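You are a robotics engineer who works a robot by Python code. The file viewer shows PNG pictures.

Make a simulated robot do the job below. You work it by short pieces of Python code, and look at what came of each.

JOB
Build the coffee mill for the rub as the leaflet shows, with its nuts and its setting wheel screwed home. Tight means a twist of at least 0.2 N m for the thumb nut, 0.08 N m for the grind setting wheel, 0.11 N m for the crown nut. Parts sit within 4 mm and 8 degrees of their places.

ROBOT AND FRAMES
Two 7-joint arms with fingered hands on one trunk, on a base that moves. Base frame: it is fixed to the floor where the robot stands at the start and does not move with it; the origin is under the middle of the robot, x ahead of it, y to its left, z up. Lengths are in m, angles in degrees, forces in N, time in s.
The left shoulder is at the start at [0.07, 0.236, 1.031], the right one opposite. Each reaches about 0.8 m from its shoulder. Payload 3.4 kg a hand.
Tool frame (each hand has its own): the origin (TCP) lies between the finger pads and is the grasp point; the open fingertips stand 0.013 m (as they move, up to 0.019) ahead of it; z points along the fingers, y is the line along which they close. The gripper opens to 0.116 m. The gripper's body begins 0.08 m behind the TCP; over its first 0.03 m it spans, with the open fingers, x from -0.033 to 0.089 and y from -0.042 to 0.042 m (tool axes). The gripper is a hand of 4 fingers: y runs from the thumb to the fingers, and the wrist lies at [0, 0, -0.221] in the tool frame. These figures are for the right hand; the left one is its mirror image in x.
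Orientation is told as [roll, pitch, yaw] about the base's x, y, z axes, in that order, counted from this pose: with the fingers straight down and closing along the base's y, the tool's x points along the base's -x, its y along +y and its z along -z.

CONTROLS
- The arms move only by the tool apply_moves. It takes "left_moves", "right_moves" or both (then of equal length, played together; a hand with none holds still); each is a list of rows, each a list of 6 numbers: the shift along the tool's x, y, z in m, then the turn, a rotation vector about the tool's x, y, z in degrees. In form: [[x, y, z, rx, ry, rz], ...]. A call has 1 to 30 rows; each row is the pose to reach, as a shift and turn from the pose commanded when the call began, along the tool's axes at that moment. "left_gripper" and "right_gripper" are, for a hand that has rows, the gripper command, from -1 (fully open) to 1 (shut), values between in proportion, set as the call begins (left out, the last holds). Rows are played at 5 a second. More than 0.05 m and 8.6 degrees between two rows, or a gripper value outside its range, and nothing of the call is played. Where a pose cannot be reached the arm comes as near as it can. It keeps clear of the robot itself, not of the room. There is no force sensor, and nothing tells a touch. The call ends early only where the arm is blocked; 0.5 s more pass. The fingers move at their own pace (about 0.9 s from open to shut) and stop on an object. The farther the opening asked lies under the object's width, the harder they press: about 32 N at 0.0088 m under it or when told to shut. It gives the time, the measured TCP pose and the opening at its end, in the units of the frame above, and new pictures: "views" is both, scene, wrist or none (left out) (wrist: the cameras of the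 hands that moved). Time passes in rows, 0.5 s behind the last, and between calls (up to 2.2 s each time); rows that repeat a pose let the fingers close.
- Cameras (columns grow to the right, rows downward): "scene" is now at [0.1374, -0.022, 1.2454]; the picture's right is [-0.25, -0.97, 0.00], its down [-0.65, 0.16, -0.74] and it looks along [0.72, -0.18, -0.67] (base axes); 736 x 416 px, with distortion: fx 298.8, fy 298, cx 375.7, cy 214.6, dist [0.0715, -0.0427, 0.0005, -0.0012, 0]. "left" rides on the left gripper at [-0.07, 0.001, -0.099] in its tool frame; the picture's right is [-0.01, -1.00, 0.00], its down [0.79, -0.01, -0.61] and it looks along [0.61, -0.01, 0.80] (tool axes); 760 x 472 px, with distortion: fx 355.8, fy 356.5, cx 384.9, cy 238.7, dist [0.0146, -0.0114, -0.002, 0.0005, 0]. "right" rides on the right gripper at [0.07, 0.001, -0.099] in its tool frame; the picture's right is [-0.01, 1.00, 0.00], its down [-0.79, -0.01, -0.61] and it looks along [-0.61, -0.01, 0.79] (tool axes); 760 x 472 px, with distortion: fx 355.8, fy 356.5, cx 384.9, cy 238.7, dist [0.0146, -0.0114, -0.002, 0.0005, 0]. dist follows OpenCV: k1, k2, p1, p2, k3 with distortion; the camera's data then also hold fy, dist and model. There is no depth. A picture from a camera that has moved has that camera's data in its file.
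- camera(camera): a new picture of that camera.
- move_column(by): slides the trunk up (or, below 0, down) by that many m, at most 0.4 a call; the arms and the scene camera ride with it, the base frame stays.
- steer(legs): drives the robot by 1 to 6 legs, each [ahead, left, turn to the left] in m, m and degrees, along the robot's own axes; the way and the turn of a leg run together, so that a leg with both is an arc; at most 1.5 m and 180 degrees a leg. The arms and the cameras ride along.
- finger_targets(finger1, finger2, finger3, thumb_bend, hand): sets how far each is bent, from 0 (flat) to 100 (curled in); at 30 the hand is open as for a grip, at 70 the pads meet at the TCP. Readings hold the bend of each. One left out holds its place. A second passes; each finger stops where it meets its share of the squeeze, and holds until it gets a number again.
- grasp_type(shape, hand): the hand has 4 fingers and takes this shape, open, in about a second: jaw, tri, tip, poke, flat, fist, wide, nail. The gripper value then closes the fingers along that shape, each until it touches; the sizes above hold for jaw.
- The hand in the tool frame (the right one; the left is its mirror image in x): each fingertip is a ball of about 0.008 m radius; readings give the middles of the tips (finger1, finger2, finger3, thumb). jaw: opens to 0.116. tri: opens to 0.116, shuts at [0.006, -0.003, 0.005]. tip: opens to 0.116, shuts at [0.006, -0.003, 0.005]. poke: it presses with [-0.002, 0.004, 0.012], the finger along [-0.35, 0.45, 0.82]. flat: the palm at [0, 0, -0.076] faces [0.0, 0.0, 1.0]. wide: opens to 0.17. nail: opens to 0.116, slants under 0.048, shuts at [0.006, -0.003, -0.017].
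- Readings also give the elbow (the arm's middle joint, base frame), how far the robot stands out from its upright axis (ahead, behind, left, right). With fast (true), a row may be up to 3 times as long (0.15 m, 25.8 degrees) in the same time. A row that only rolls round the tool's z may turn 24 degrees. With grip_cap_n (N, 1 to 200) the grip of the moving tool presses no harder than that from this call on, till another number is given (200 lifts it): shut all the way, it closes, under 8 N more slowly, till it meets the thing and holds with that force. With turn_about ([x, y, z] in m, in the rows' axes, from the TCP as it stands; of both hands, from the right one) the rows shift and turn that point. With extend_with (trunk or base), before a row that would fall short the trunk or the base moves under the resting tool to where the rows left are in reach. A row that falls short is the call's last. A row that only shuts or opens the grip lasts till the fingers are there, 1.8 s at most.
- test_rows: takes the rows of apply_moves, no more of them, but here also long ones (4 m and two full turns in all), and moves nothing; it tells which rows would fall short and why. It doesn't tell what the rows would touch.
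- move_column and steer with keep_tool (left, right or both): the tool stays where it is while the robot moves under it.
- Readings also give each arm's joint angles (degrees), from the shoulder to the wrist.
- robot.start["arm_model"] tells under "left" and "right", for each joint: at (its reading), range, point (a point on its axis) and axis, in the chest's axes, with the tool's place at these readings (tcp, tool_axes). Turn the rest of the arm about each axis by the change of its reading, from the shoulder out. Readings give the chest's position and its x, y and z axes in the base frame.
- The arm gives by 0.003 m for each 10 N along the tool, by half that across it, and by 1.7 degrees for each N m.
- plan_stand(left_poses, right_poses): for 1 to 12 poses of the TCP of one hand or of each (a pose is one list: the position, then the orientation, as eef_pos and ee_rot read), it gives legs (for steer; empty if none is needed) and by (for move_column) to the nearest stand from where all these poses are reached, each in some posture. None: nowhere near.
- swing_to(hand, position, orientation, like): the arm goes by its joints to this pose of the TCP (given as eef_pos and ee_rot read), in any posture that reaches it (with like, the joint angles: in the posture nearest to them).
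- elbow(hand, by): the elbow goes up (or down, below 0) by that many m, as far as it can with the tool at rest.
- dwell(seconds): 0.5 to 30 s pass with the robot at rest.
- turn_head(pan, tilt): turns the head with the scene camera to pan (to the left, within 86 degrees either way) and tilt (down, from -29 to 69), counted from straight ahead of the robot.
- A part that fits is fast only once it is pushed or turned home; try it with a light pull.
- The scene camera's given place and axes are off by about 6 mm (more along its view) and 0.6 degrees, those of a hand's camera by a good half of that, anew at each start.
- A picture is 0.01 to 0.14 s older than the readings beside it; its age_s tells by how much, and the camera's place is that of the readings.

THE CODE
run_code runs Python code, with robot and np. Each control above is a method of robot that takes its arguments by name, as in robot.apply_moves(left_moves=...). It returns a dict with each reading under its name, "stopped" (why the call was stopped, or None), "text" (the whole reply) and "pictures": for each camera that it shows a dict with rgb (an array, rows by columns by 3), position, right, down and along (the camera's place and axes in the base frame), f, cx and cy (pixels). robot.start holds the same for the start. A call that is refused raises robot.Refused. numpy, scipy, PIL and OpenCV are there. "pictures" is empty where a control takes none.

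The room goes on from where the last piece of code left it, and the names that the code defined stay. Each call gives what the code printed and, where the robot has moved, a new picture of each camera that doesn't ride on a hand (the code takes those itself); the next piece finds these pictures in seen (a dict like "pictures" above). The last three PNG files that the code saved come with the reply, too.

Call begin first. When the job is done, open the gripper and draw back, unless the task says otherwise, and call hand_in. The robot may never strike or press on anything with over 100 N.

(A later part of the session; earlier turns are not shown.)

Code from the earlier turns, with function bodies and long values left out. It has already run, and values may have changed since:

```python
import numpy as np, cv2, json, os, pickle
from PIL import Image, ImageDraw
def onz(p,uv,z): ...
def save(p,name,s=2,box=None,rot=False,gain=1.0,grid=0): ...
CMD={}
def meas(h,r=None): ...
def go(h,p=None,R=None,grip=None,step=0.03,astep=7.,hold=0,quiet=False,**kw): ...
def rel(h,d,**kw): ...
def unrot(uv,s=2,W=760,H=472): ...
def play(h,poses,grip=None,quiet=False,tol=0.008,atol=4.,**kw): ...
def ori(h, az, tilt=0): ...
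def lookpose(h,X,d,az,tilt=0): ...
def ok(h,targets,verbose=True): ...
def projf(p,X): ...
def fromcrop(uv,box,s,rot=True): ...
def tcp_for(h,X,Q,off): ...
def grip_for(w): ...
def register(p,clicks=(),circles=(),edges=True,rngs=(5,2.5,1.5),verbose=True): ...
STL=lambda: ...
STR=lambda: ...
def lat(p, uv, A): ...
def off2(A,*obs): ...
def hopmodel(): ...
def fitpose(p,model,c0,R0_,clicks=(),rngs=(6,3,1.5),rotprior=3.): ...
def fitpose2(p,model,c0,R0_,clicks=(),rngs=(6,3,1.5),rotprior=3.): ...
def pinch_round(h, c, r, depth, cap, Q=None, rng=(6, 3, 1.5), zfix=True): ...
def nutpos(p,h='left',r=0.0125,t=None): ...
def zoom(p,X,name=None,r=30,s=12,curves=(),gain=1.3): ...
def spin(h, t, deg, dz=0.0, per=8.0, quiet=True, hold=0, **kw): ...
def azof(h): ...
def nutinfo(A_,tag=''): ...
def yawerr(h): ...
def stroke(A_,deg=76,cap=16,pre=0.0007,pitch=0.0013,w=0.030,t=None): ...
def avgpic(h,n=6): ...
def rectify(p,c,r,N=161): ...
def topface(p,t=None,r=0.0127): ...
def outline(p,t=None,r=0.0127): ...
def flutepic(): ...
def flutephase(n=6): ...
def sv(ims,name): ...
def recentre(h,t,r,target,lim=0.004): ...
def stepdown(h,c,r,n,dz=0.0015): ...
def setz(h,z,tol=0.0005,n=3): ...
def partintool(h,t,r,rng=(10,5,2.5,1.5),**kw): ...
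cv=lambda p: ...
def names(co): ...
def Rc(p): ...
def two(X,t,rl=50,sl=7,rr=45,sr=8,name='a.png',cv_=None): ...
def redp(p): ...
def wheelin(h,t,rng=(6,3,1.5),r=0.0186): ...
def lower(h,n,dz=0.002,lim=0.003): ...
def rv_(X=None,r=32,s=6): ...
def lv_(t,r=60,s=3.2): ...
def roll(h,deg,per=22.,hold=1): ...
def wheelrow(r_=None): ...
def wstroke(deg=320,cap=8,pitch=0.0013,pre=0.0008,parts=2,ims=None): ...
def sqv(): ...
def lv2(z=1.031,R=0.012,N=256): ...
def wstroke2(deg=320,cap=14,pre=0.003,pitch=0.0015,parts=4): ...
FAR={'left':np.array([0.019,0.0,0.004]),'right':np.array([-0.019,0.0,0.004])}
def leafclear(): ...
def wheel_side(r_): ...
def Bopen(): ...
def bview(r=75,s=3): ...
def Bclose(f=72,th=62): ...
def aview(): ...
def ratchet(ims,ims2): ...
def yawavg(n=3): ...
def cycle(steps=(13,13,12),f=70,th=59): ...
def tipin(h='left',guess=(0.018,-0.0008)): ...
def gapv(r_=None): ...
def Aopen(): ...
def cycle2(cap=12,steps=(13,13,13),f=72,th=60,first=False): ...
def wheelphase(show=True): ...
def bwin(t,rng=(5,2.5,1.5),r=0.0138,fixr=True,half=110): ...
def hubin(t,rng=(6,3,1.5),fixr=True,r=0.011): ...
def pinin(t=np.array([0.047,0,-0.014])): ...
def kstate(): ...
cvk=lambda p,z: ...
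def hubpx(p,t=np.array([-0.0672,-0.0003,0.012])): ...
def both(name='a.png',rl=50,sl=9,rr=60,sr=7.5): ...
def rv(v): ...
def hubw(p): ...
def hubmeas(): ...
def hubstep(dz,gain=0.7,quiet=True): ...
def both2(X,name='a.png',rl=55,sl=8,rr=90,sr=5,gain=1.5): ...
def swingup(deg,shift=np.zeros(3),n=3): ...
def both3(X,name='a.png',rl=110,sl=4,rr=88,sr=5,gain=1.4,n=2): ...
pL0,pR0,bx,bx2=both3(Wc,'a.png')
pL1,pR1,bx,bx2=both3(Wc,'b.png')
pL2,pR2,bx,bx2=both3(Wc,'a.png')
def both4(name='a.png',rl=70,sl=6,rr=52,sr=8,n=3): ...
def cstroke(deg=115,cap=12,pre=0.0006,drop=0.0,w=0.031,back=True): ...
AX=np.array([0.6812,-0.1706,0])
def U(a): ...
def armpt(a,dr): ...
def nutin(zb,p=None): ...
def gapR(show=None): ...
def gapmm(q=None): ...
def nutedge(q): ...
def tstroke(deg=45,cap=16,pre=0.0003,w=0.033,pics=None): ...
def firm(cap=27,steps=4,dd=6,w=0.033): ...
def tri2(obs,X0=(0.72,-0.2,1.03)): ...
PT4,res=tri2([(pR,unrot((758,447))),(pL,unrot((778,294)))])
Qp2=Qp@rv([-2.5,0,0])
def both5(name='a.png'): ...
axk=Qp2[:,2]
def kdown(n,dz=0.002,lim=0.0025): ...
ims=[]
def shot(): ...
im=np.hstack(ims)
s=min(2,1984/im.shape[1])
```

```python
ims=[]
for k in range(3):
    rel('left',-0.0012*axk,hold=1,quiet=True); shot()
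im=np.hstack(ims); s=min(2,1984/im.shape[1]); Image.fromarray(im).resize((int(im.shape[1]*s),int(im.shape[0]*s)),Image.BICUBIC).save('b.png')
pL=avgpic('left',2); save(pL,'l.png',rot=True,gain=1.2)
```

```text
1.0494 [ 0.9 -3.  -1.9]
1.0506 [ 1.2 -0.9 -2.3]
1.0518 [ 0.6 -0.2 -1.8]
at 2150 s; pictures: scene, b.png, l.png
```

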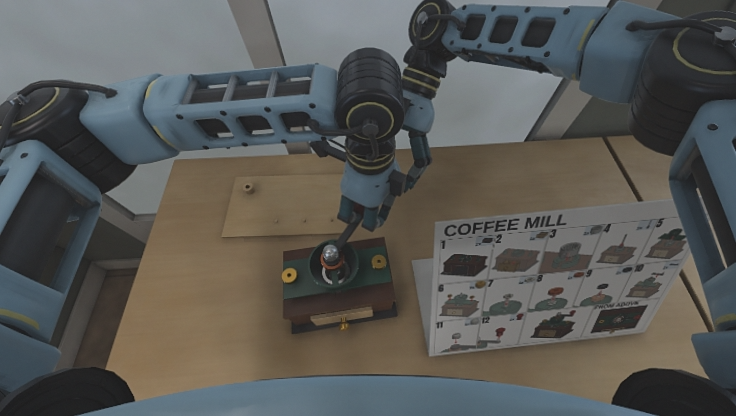

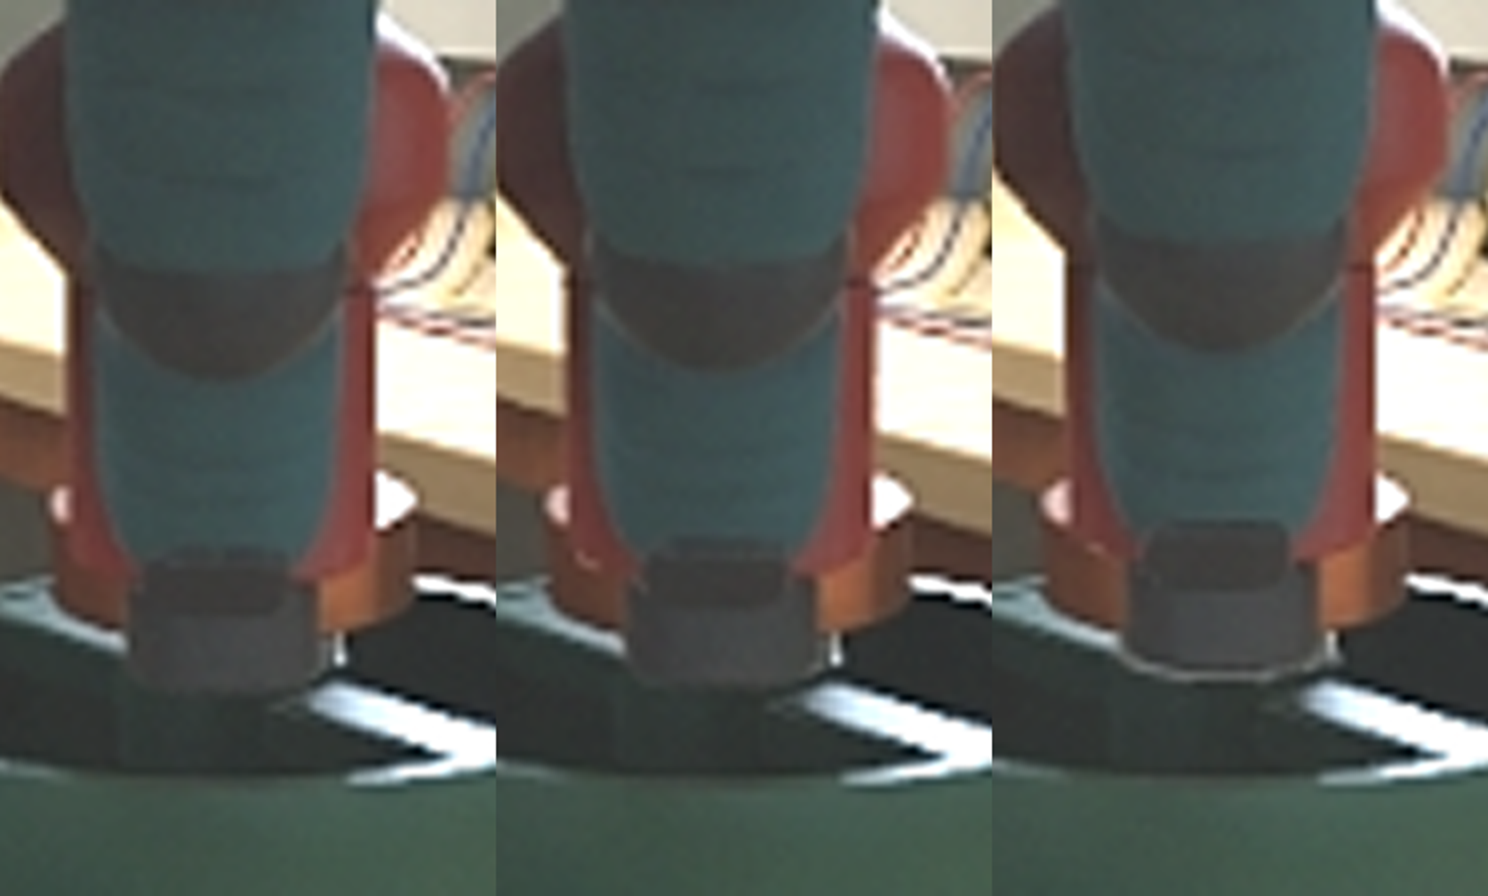

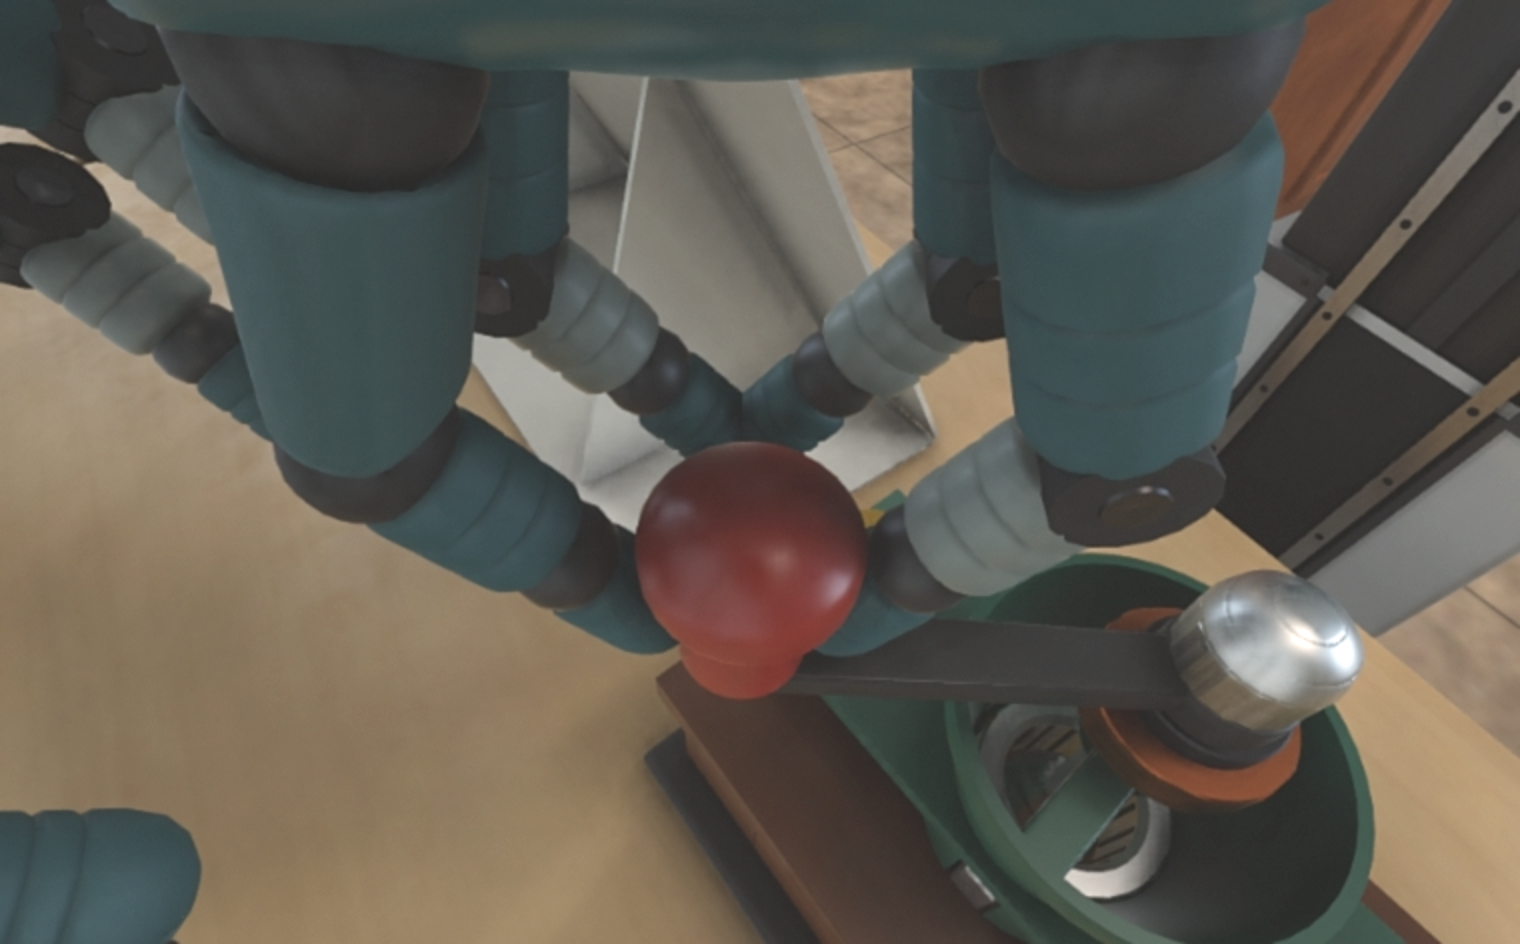

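```python
ims=[]
rel('left',0.0095*axk,hold=1,step=0.003,quiet=True); shot()
rel('left',0.002*axk,hold=1,quiet=True); shot()
rel('left',0.002*axk,hold=2,quiet=True); shot()
rel('left',-0.003*axk,hold=1,quiet=True); shot()
go('left',grip=grip_for(0.042),hold=4); shot()
im=np.hstack(ims); s=min(2,1984/im.shape[1]); Image.fromarray(im).resize((int(im.shape[1]*s),int(im.shape[0]*s)),Image.BICUBIC).save('b.png')
pL=avgpic('left',2); save(pL,'l.png',rot=True,gain=1.2)
# the square in its hole, from the pictures taken before the crown nut went on
out=[]
for q in (pL0,pL1,pL2):
    c=onz(q,projf(q,np.array([[0.6818,-0.1702,1.0325]]))[0],1.0325)
    R_,_=rectify(q,c,0.014,N=601); out.append(np.clip(R_*1.8,0,255).astype(np.uint8))
Image.fromarray(np.hstack(out)).save('a.png')
```

```text
1.0423 [ 1.  -2.1 -0.7]
1.0403 [-0.  -2.2 -0.7]
1.0383 [-0.1 -2.4  0.8]
1.0413 [-0.2 -2.3 -1.9]
t=2155.7 left pos=[ 0.7488 -0.2341  1.0412] rot=[2.5, -0.1, 60.4] err_mm=[ 1.  -1.2 -0.1] erot=[ 0.1 -0.   0.4] w=0.0439 bend=[52.0, 56.0, 56.0, 55.0] J=[80.7, 20.4, -84.9, 109.5, -95.7, 96.0, 58.7] stop=None
1.0413 [ 1.  -1.2 -0.1]
at 2156 s; pictures: scene, b.png, l.png, a.png
```

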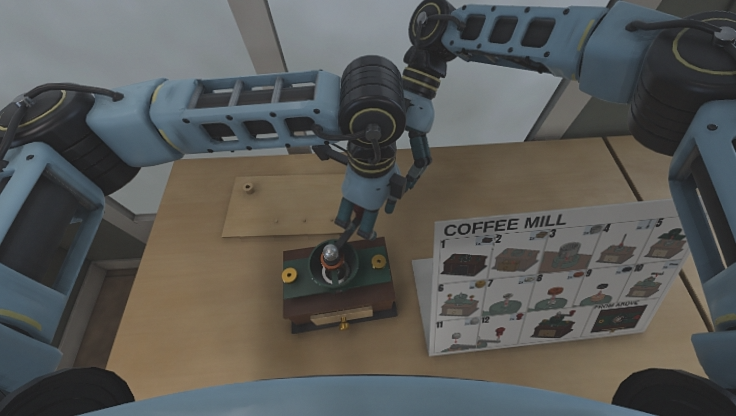

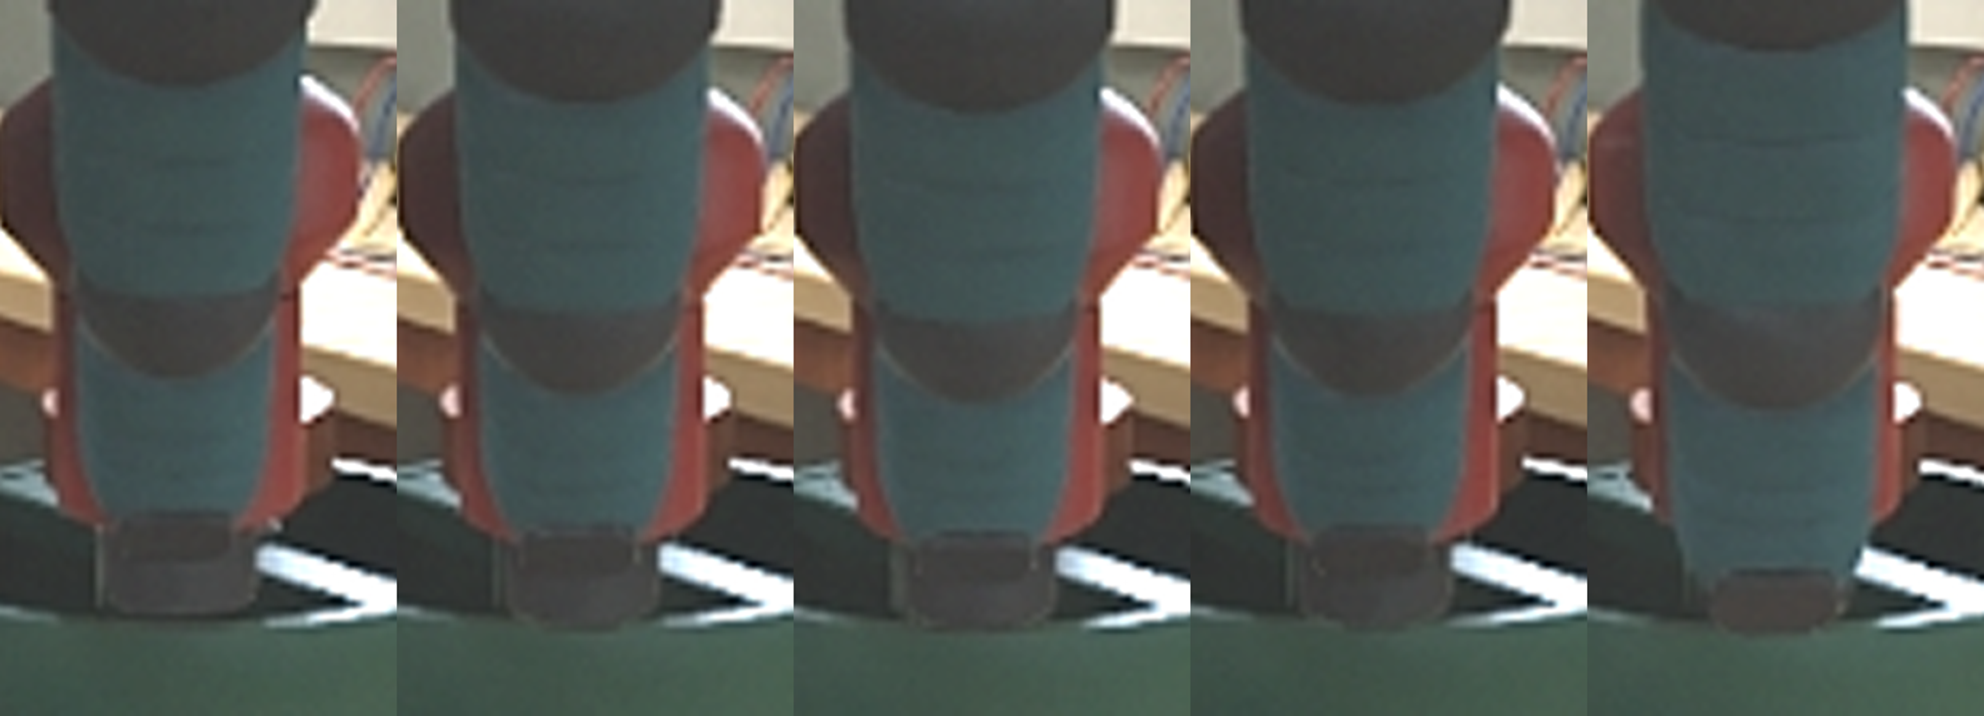

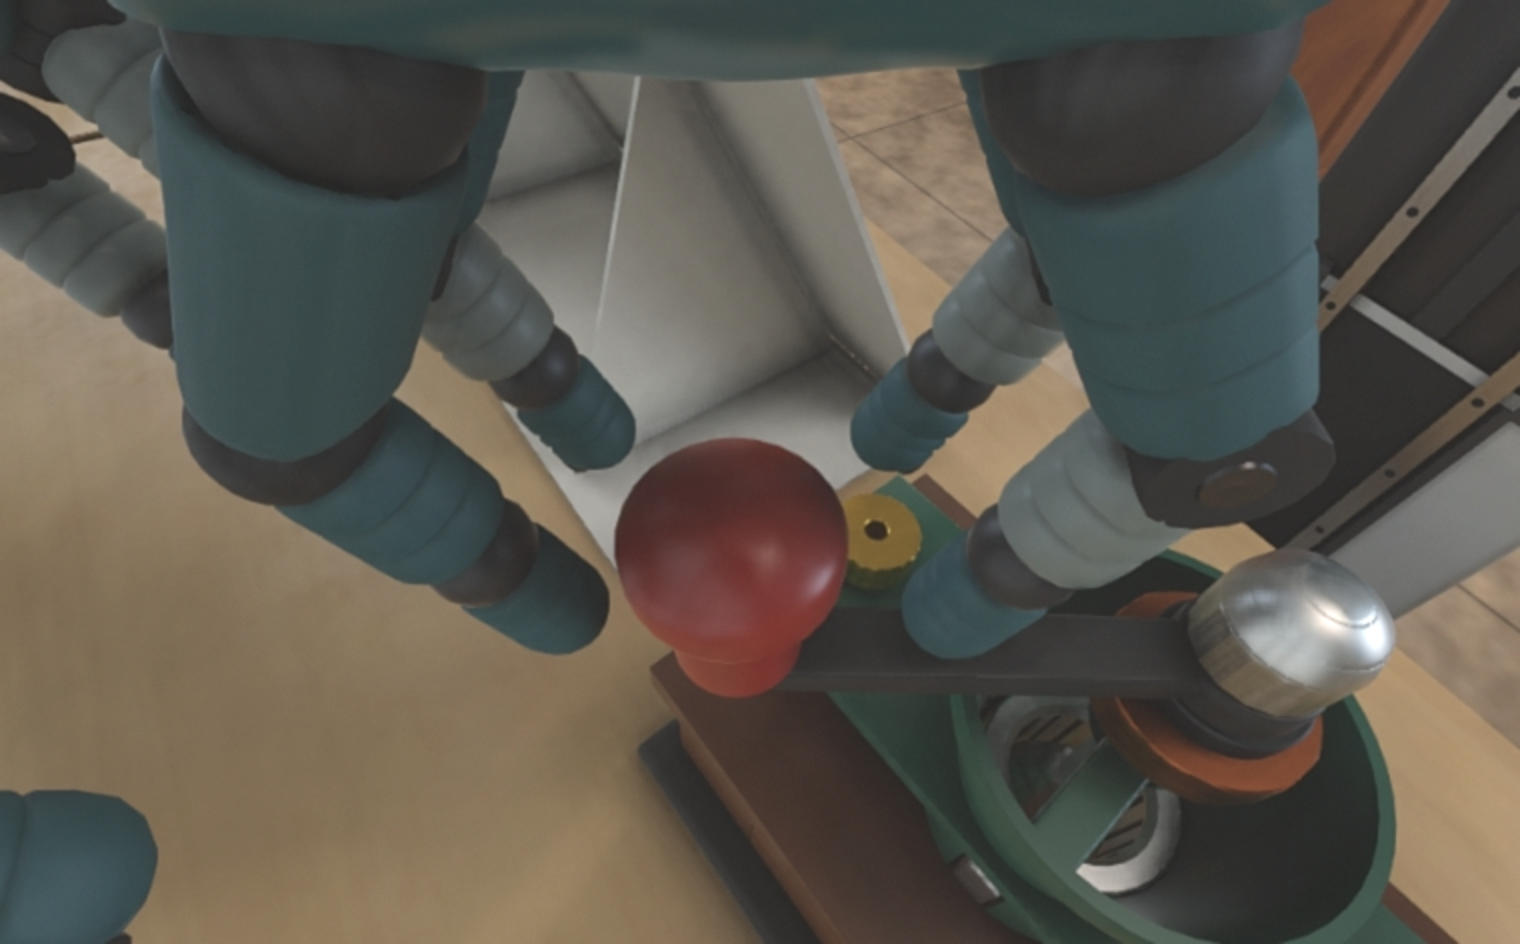

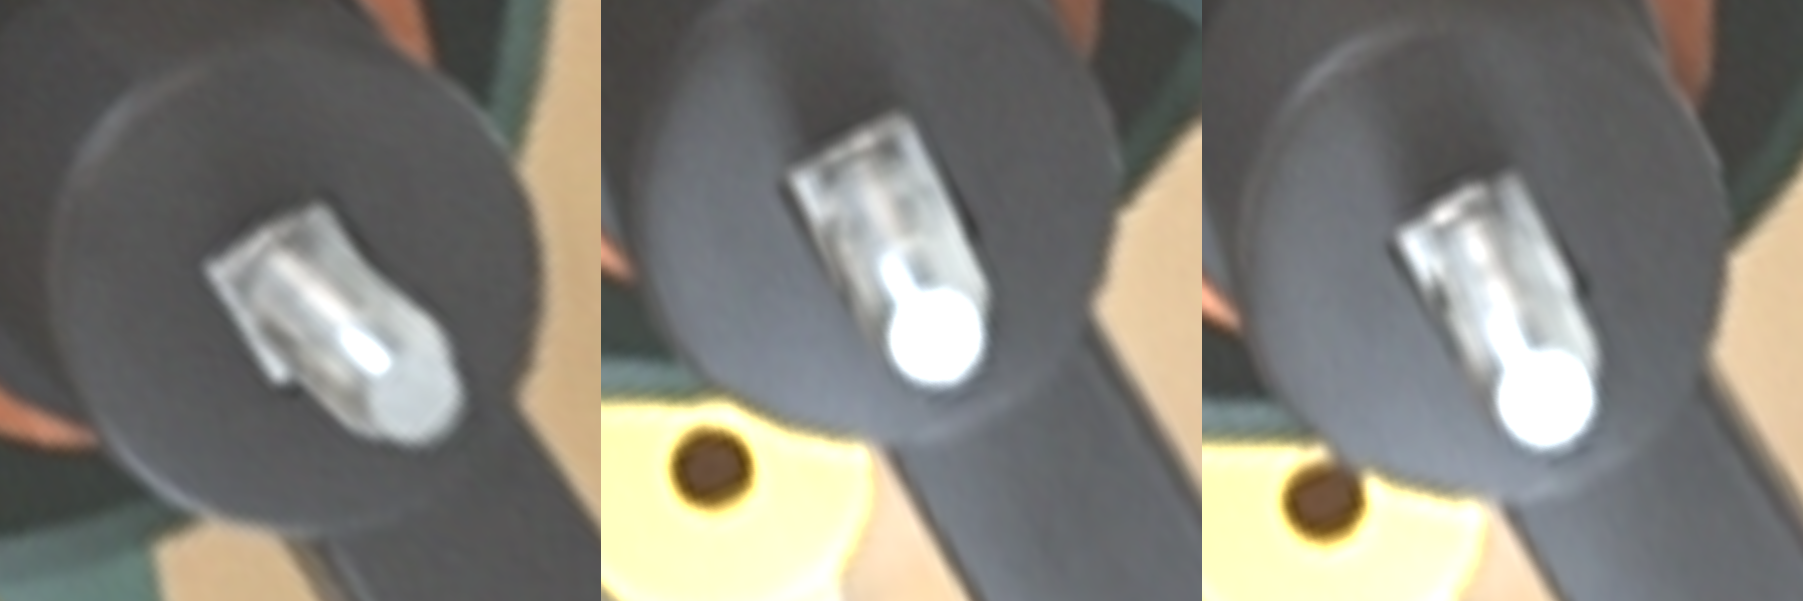

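```python
go('left',grip=grip_for(0.052),hold=1,quiet=True)
rel('left',-0.045*axk+Qp2@np.array([0,-0.002,0]),step=0.008,quiet=True)
go('left',CMD['left'][0]+[0,0.01,0.03],step=0.012,quiet=True)
XC=AX+0.043*U(-31)+[0,0,1.04]
OV=lookpose('left',XC,0.235,-121,-42); print(OV[0],ok('left',[(OV[0]+[0,0,0.06],OV[1]),OV]))
go('left',OV[0]+[0,0,0.06],OV[1],grip=grip_for(0.10),step=0.02,quiet=True)
go('left',OV[0],OV[1],step=0.012,hold=1)
pL=avgpic('left',4); im,bx=zoom(pL,XC,r=115,s=7,gain=1.4); sv([im[300:1350]],'a.png')
pR=avgpic('right',3); save(pR,'r.png',rot=True,gain=1.3)
```

```text
[ 0.7748 -0.0956  1.0553] True
t=2164.0 left pos=[ 0.7759 -0.0973  1.0536] rot=[-0.5, 42.2, 59.0] err_mm=[ 1.1 -1.7 -1.7] erot=[-0.4 -0.2  0.3] w=0.0994 bend=[36.0, 36.0, 36.0, 36.0] J=[61.9, 58.3, -67.4, 103.6, -63.0, 83.4, 9.2] stop=None
at 2164 s; pictures: scene, a.png, r.png
```

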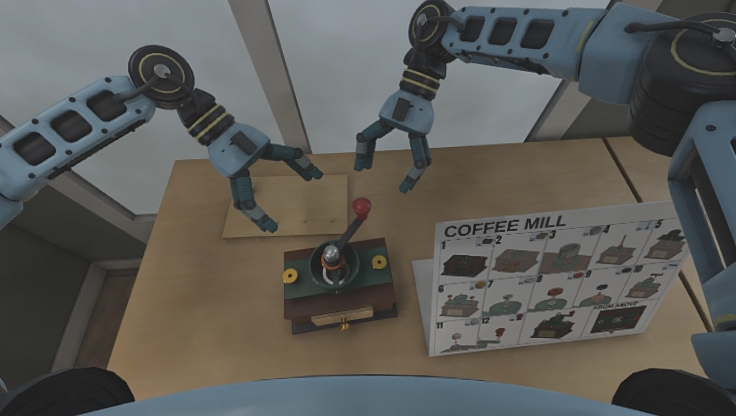

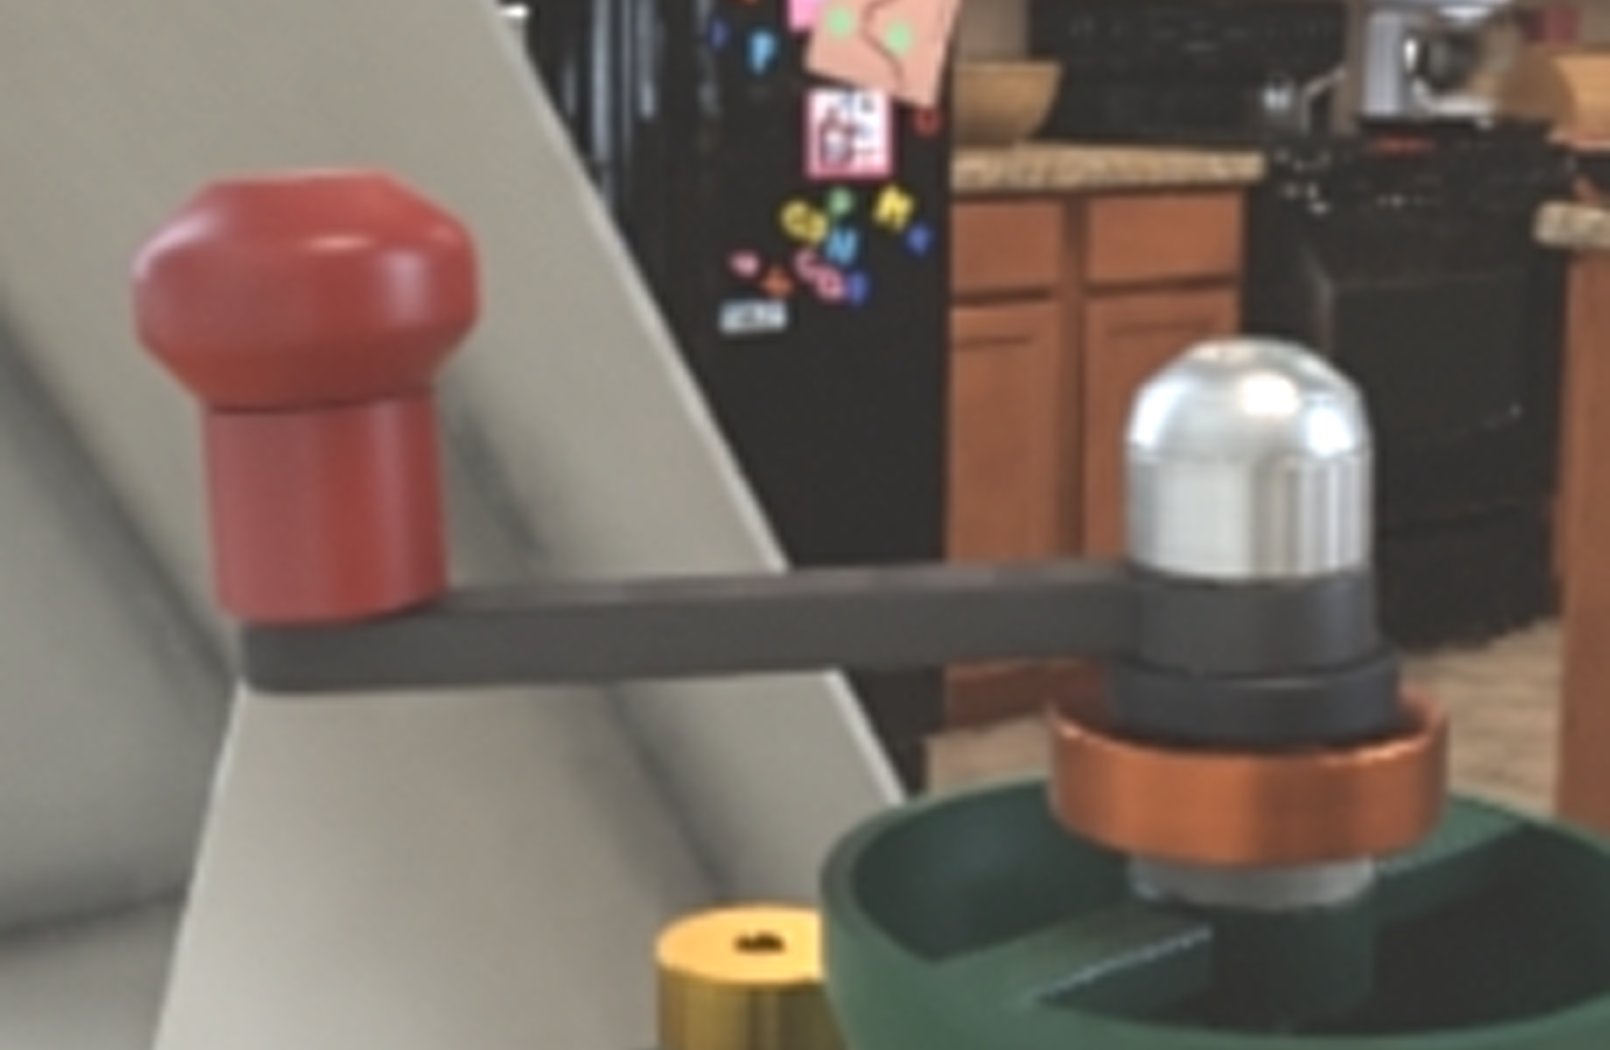

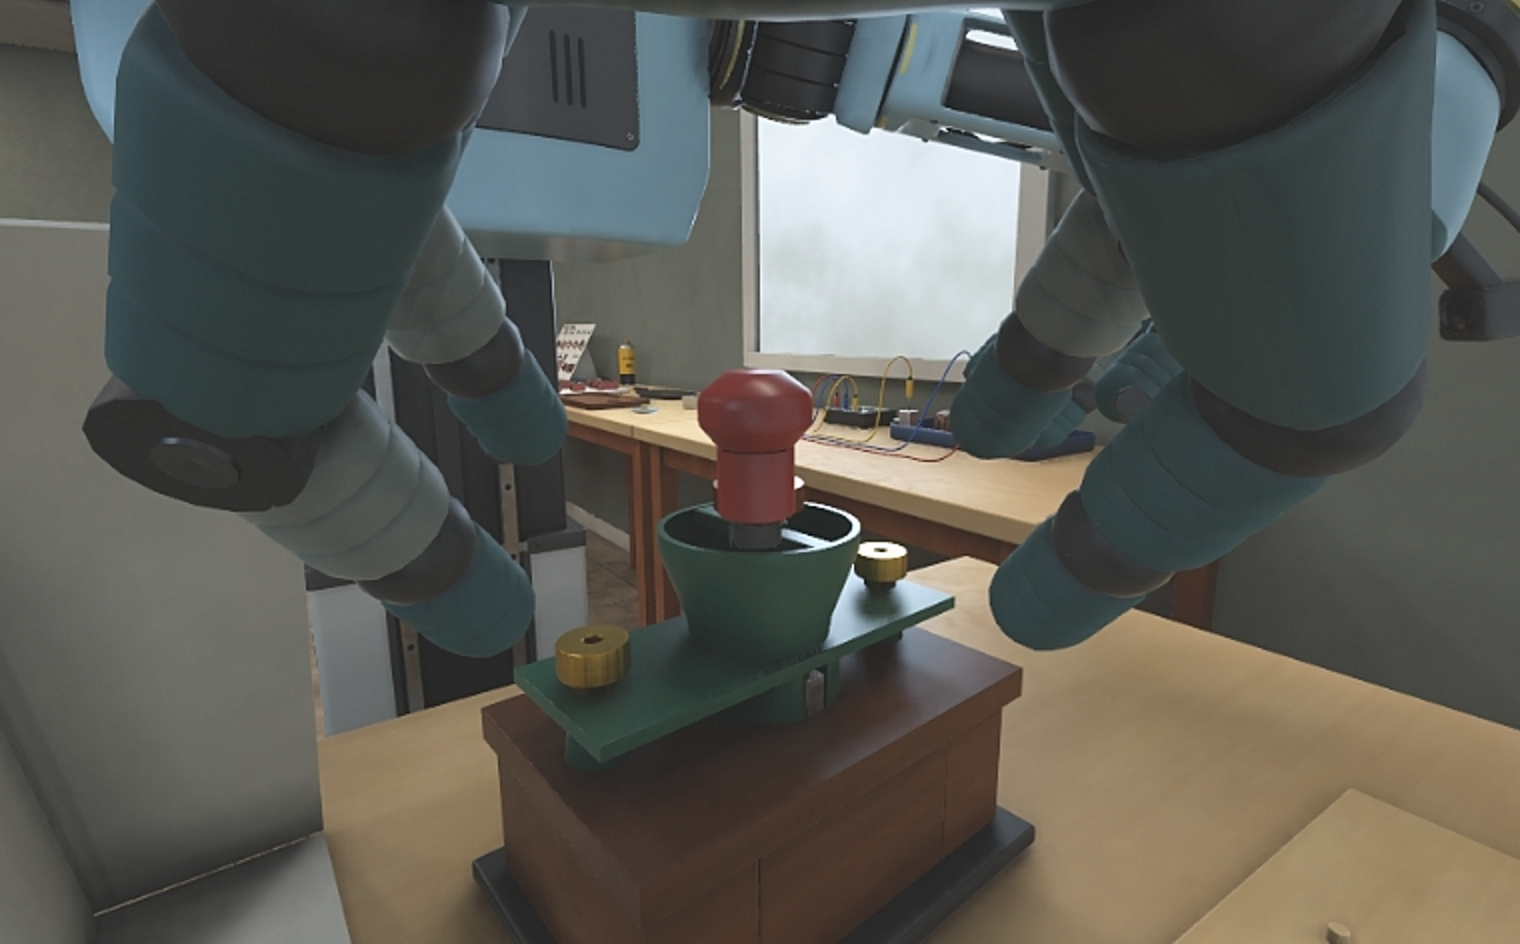

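```python
uvL=fromcrop((308,290+300),bx,7)
KH,res=tri2([(pR,unrot((755,408))),(pL,uvL)],(0.756,-0.217,1.055)); print(KH,res)
d=KH-AX; ka=np.degrees(np.arctan2(d[1],d[0])); kr=np.hypot(*d[:2]); print(ka,kr)
def kpose(a,dz=0.): 
    Q=ori('left',min(a,-36),0); return tcp_for('left',AX+kr*U(a)+[0,0,KH[2]+0.001+dz],Q,FAR['left']),Q
print(ok('left',[kpose(ka,0.05),kpose(ka),kpose(-55),kpose(-85),kpose(-85,0.06)]))
if abs(kr-0.088)<0.005:
    go('left',np.array([0.75,-0.12,1.13]),ori('left',-80,-15),grip=grip_for(0.046),step=0.02,quiet=True)
    go('left',*kpose(ka,0.05),step=0.015,quiet=True)
    go('left',*kpose(ka,0.025),step=0.01,hold=1)
    pL=avgpic('left',2); save(pL,'l.png',rot=True,gain=1.2); pR=avgpic('right',2); save(pR,'r.png',rot=True,gain=1.3)
```

```text
[ 0.7564 -0.2186  1.0588] [ 0.   0.   0.  -0.1]
-32.582752891452316 0.08921770286923918
True
t=2169.1 left pos=[ 0.7436 -0.2087  1.0883] rot=[-0.1, 0.1, 144.3] err_mm=[ 2.6 -1.2 -0.5] erot=[ 0.  -0.1  0.3] w=0.0459 bend=[54.0, 54.0, 54.0, 54.0] J=[87.1, 26.8, -82.1, 116.9, -89.6, 97.0, 144.0] stop=None
at 2169 s; pictures: scene, l.png, r.png
```

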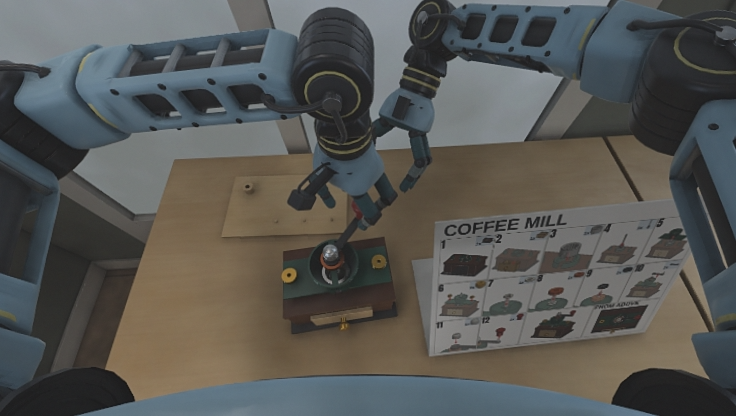

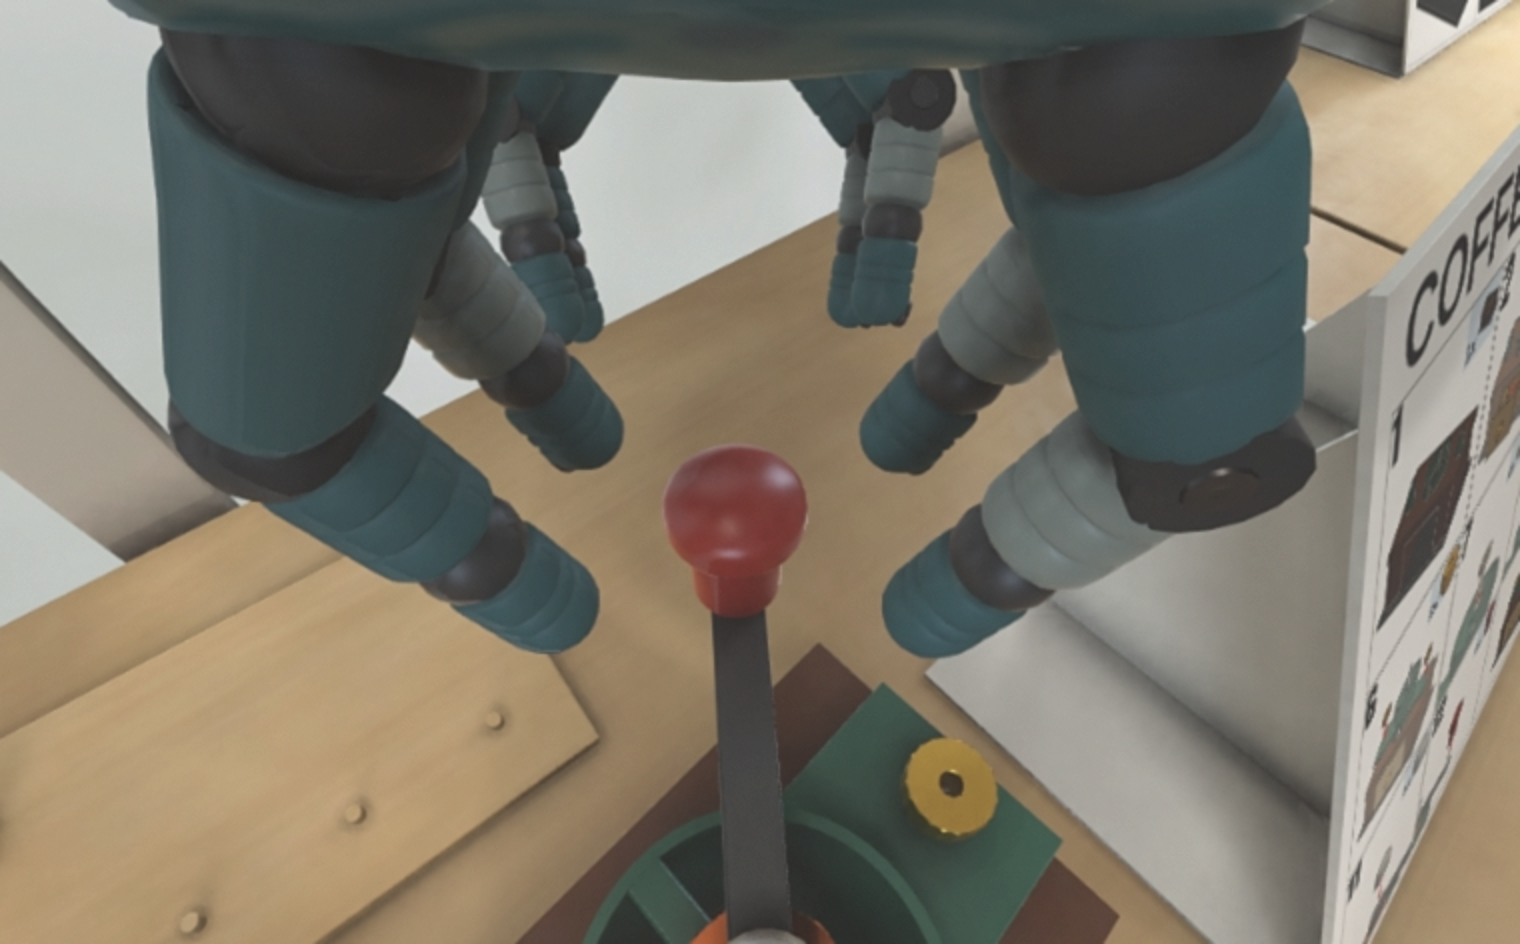

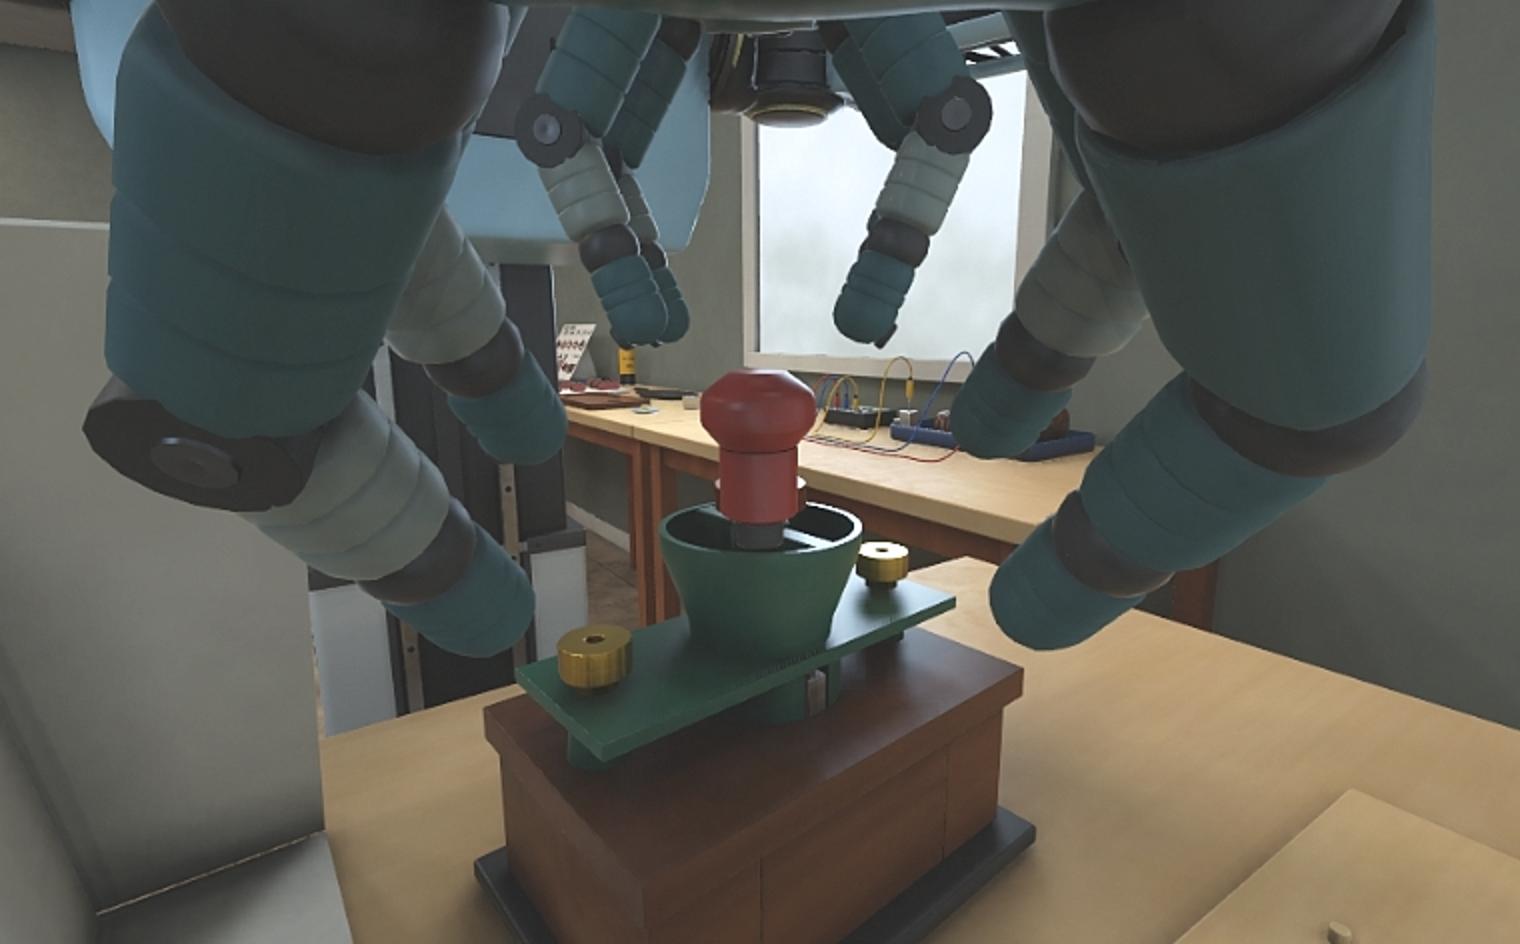

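```python
kr=0.0878
go('left',*kpose(ka,-0.001),step=0.006,hold=1,quiet=True)
go('left',grip=grip_for(0.038),hold=1,quiet=True)
ps=[kpose(a,-0.001) for a in np.linspace(ka,-60,10)[1:]]
play('left',ps+[ps[-1]],quiet=False)
pL=avgpic('left',2); save(pL,'l.png',rot=True,gain=1.2)
if np.linalg.norm(meas('left')[0]-CMD['left'][0])<0.005:
    ps=[kpose(a,-0.001) for a in np.linspace(-60,-79,9)[1:]]
    play('left',ps+[ps[-1]],quiet=False)
    pL=avgpic('left',2); save(pL,'l.png',rot=True,gain=1.2); pR=avgpic('right',2); save(pR,'r.png',rot=True,gain=1.3)
```

```text
t=2174.2 left pos=[ 0.7171 -0.2325  1.0618] rot=[0.0, 0.5, 120.4] err_mm=[ 1.5 -2.3 -1. ] erot=[-0.4 -0.3  0.4] w=0.0376 bend=[57.0, 57.0, 57.0, 57.0] J=[84.7, 22.4, -85.4, 119.0, -93.4, 94.4, 126.4] stop=None
t=2176.4 left pos=[ 0.6958 -0.2415  1.0628] rot=[0.1, 0.2, 101.4] err_mm=[ 1.5 -3.4  0. ] erot=[-0.2  0.1  0.4] w=0.0376 bend=[57.0, 57.0, 57.0, 57.0] J=[84.8, 20.6, -85.7, 121.2, -93.0, 94.4, 111.6] stop=None
at 2176 s; pictures: scene, l.png, r.png
```

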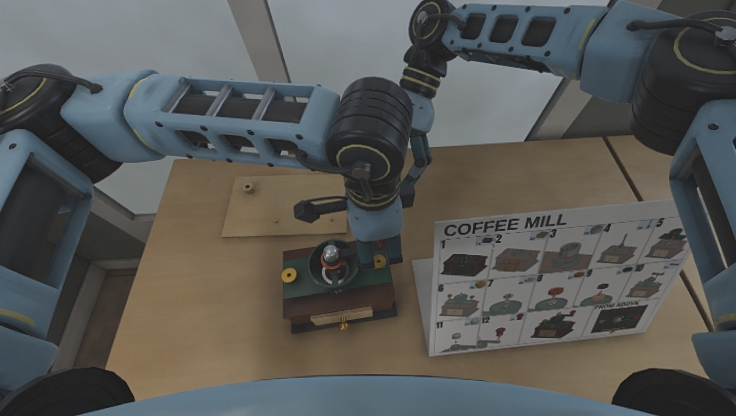

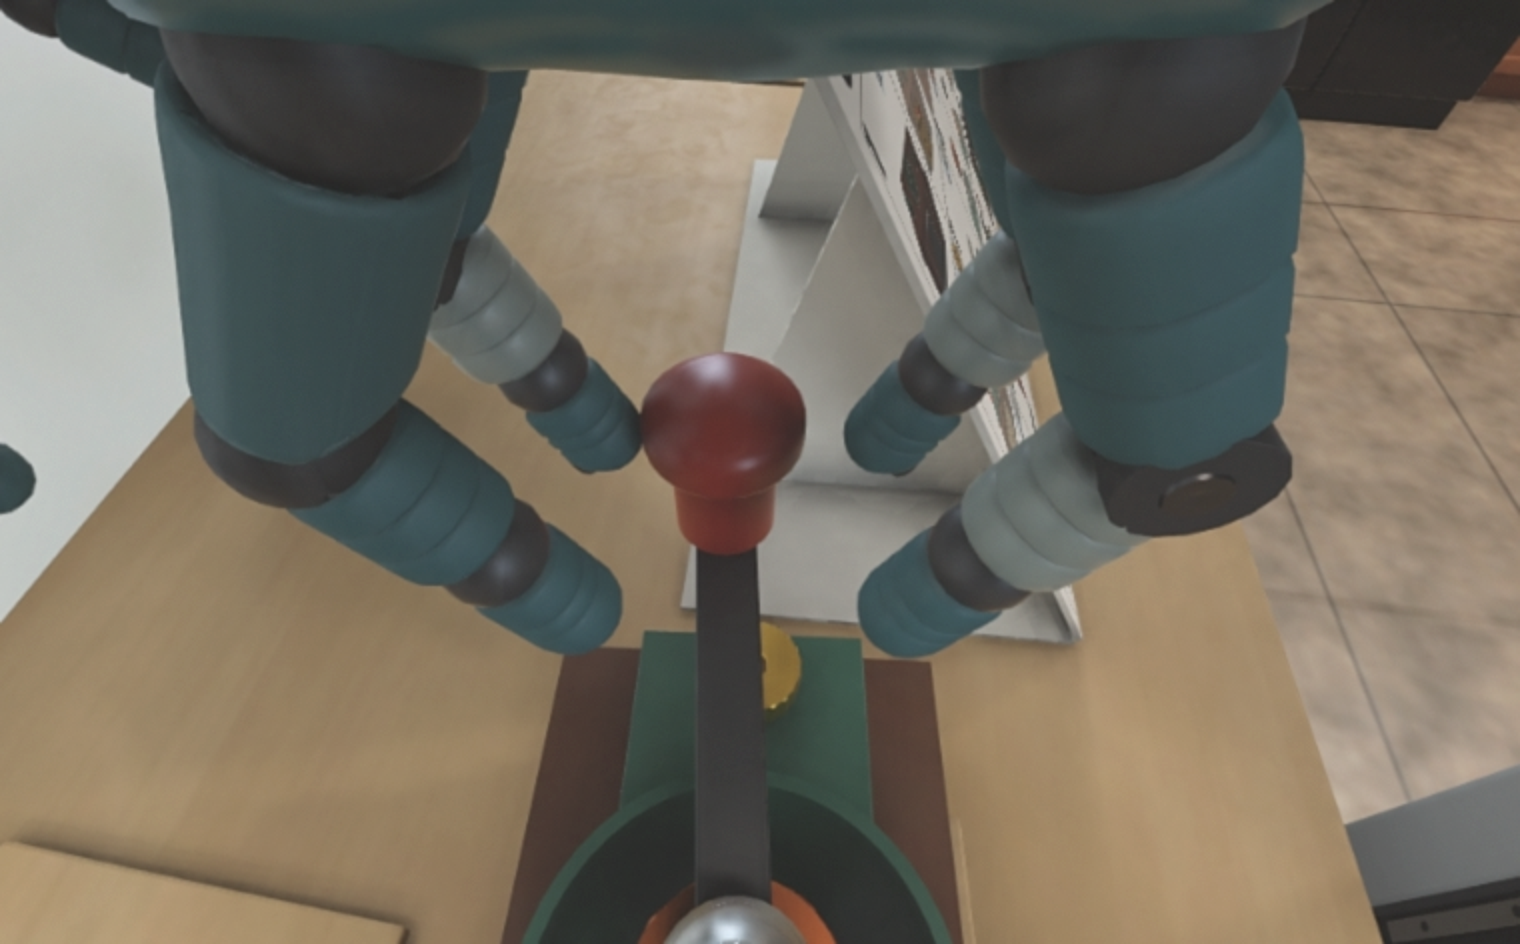

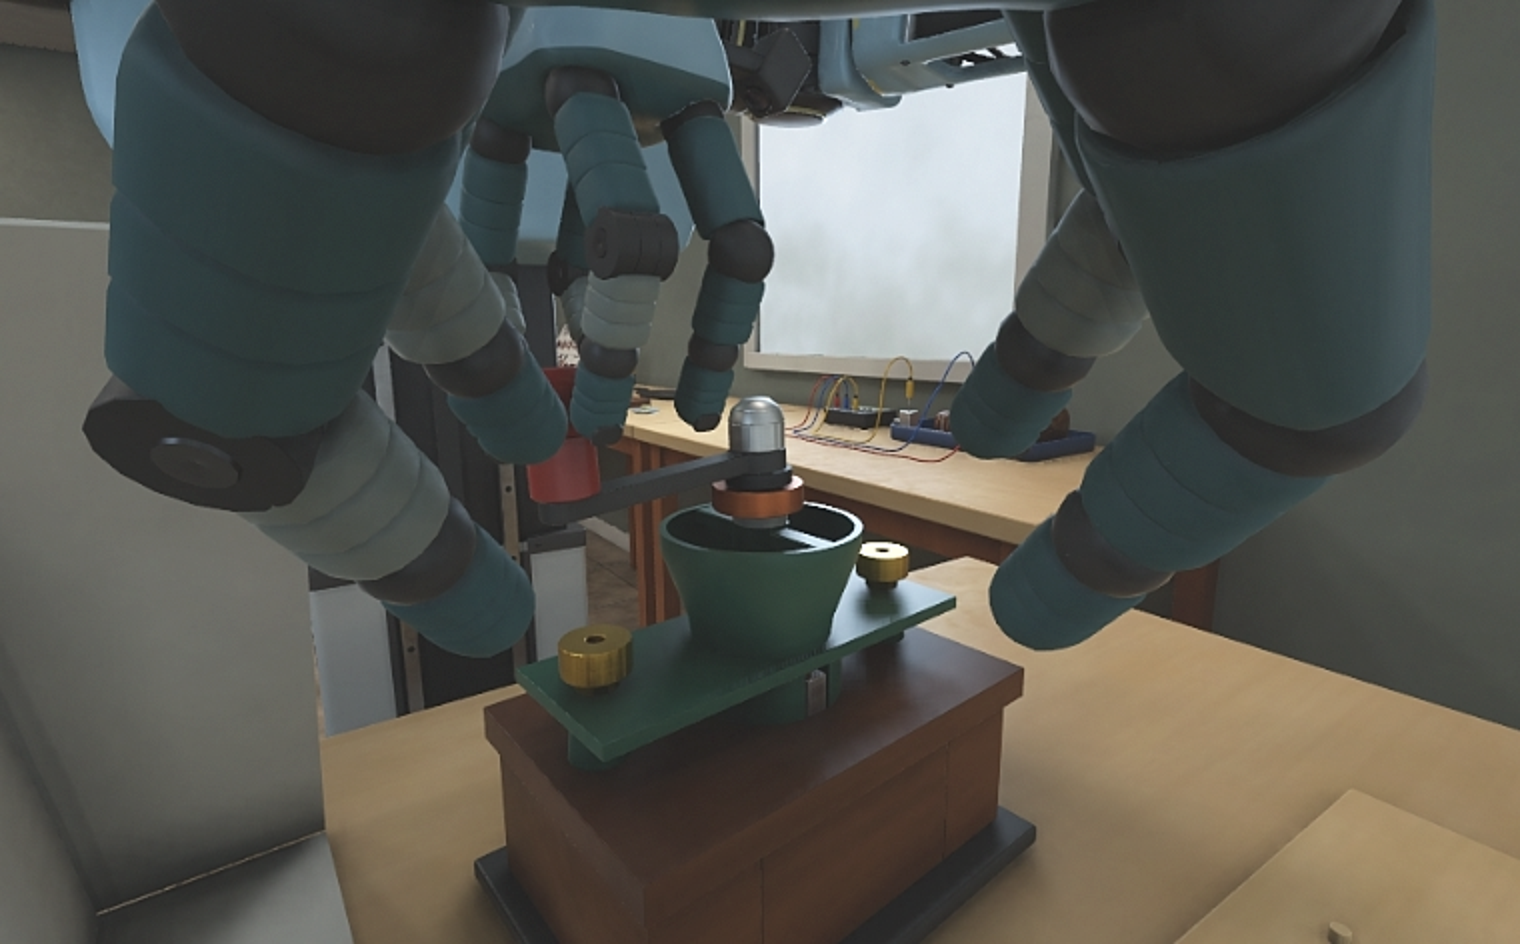

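```python
def W(uv,z,p=None): return onz(pL if p is None else p,unrot(uv),z)
a1,a2=W((726,560),1.0278),W((733,880),1.0305); d=a1-a2; c_az=np.degrees(np.arctan2(d[1],d[0])); print('crank',c_az,a1,a2)
e1,e2=W((645,632),0.957),W((860,639),0.957); m_=(e1+e2)/2; 
l1,l2=W((645,632),0.957),W((620,810),0.957); r1,r2=W((860,639),0.957),W((873,812),0.957)
for a,b in ((l1,l2),(r1,r2)): d=a-b; print('plate',np.degrees(np.arctan2(d[1],d[0])))
d=e1-e2; print('end',np.degrees(np.arctan2(d[1],d[0]))-90)
d=m_-a2; print(m_, np.degrees(np.arctan2(*(m_-AX)[[1,0]])), np.degrees(np.arctan2(*(a1-AX)[[1,0]])))
```

```text
crank -75.40190556534925 [ 0.6987 -0.2448  1.0278] [ 0.6835 -0.1865  1.0305]
plate -79.99725075055912
plate -79.16379159363362
end -79.44700042483446
[ 0.6954 -0.2607  0.957 ] -81.04126048391814 -76.73255446708114
at 2176 s; pictures: none, as the robot has not moved
```

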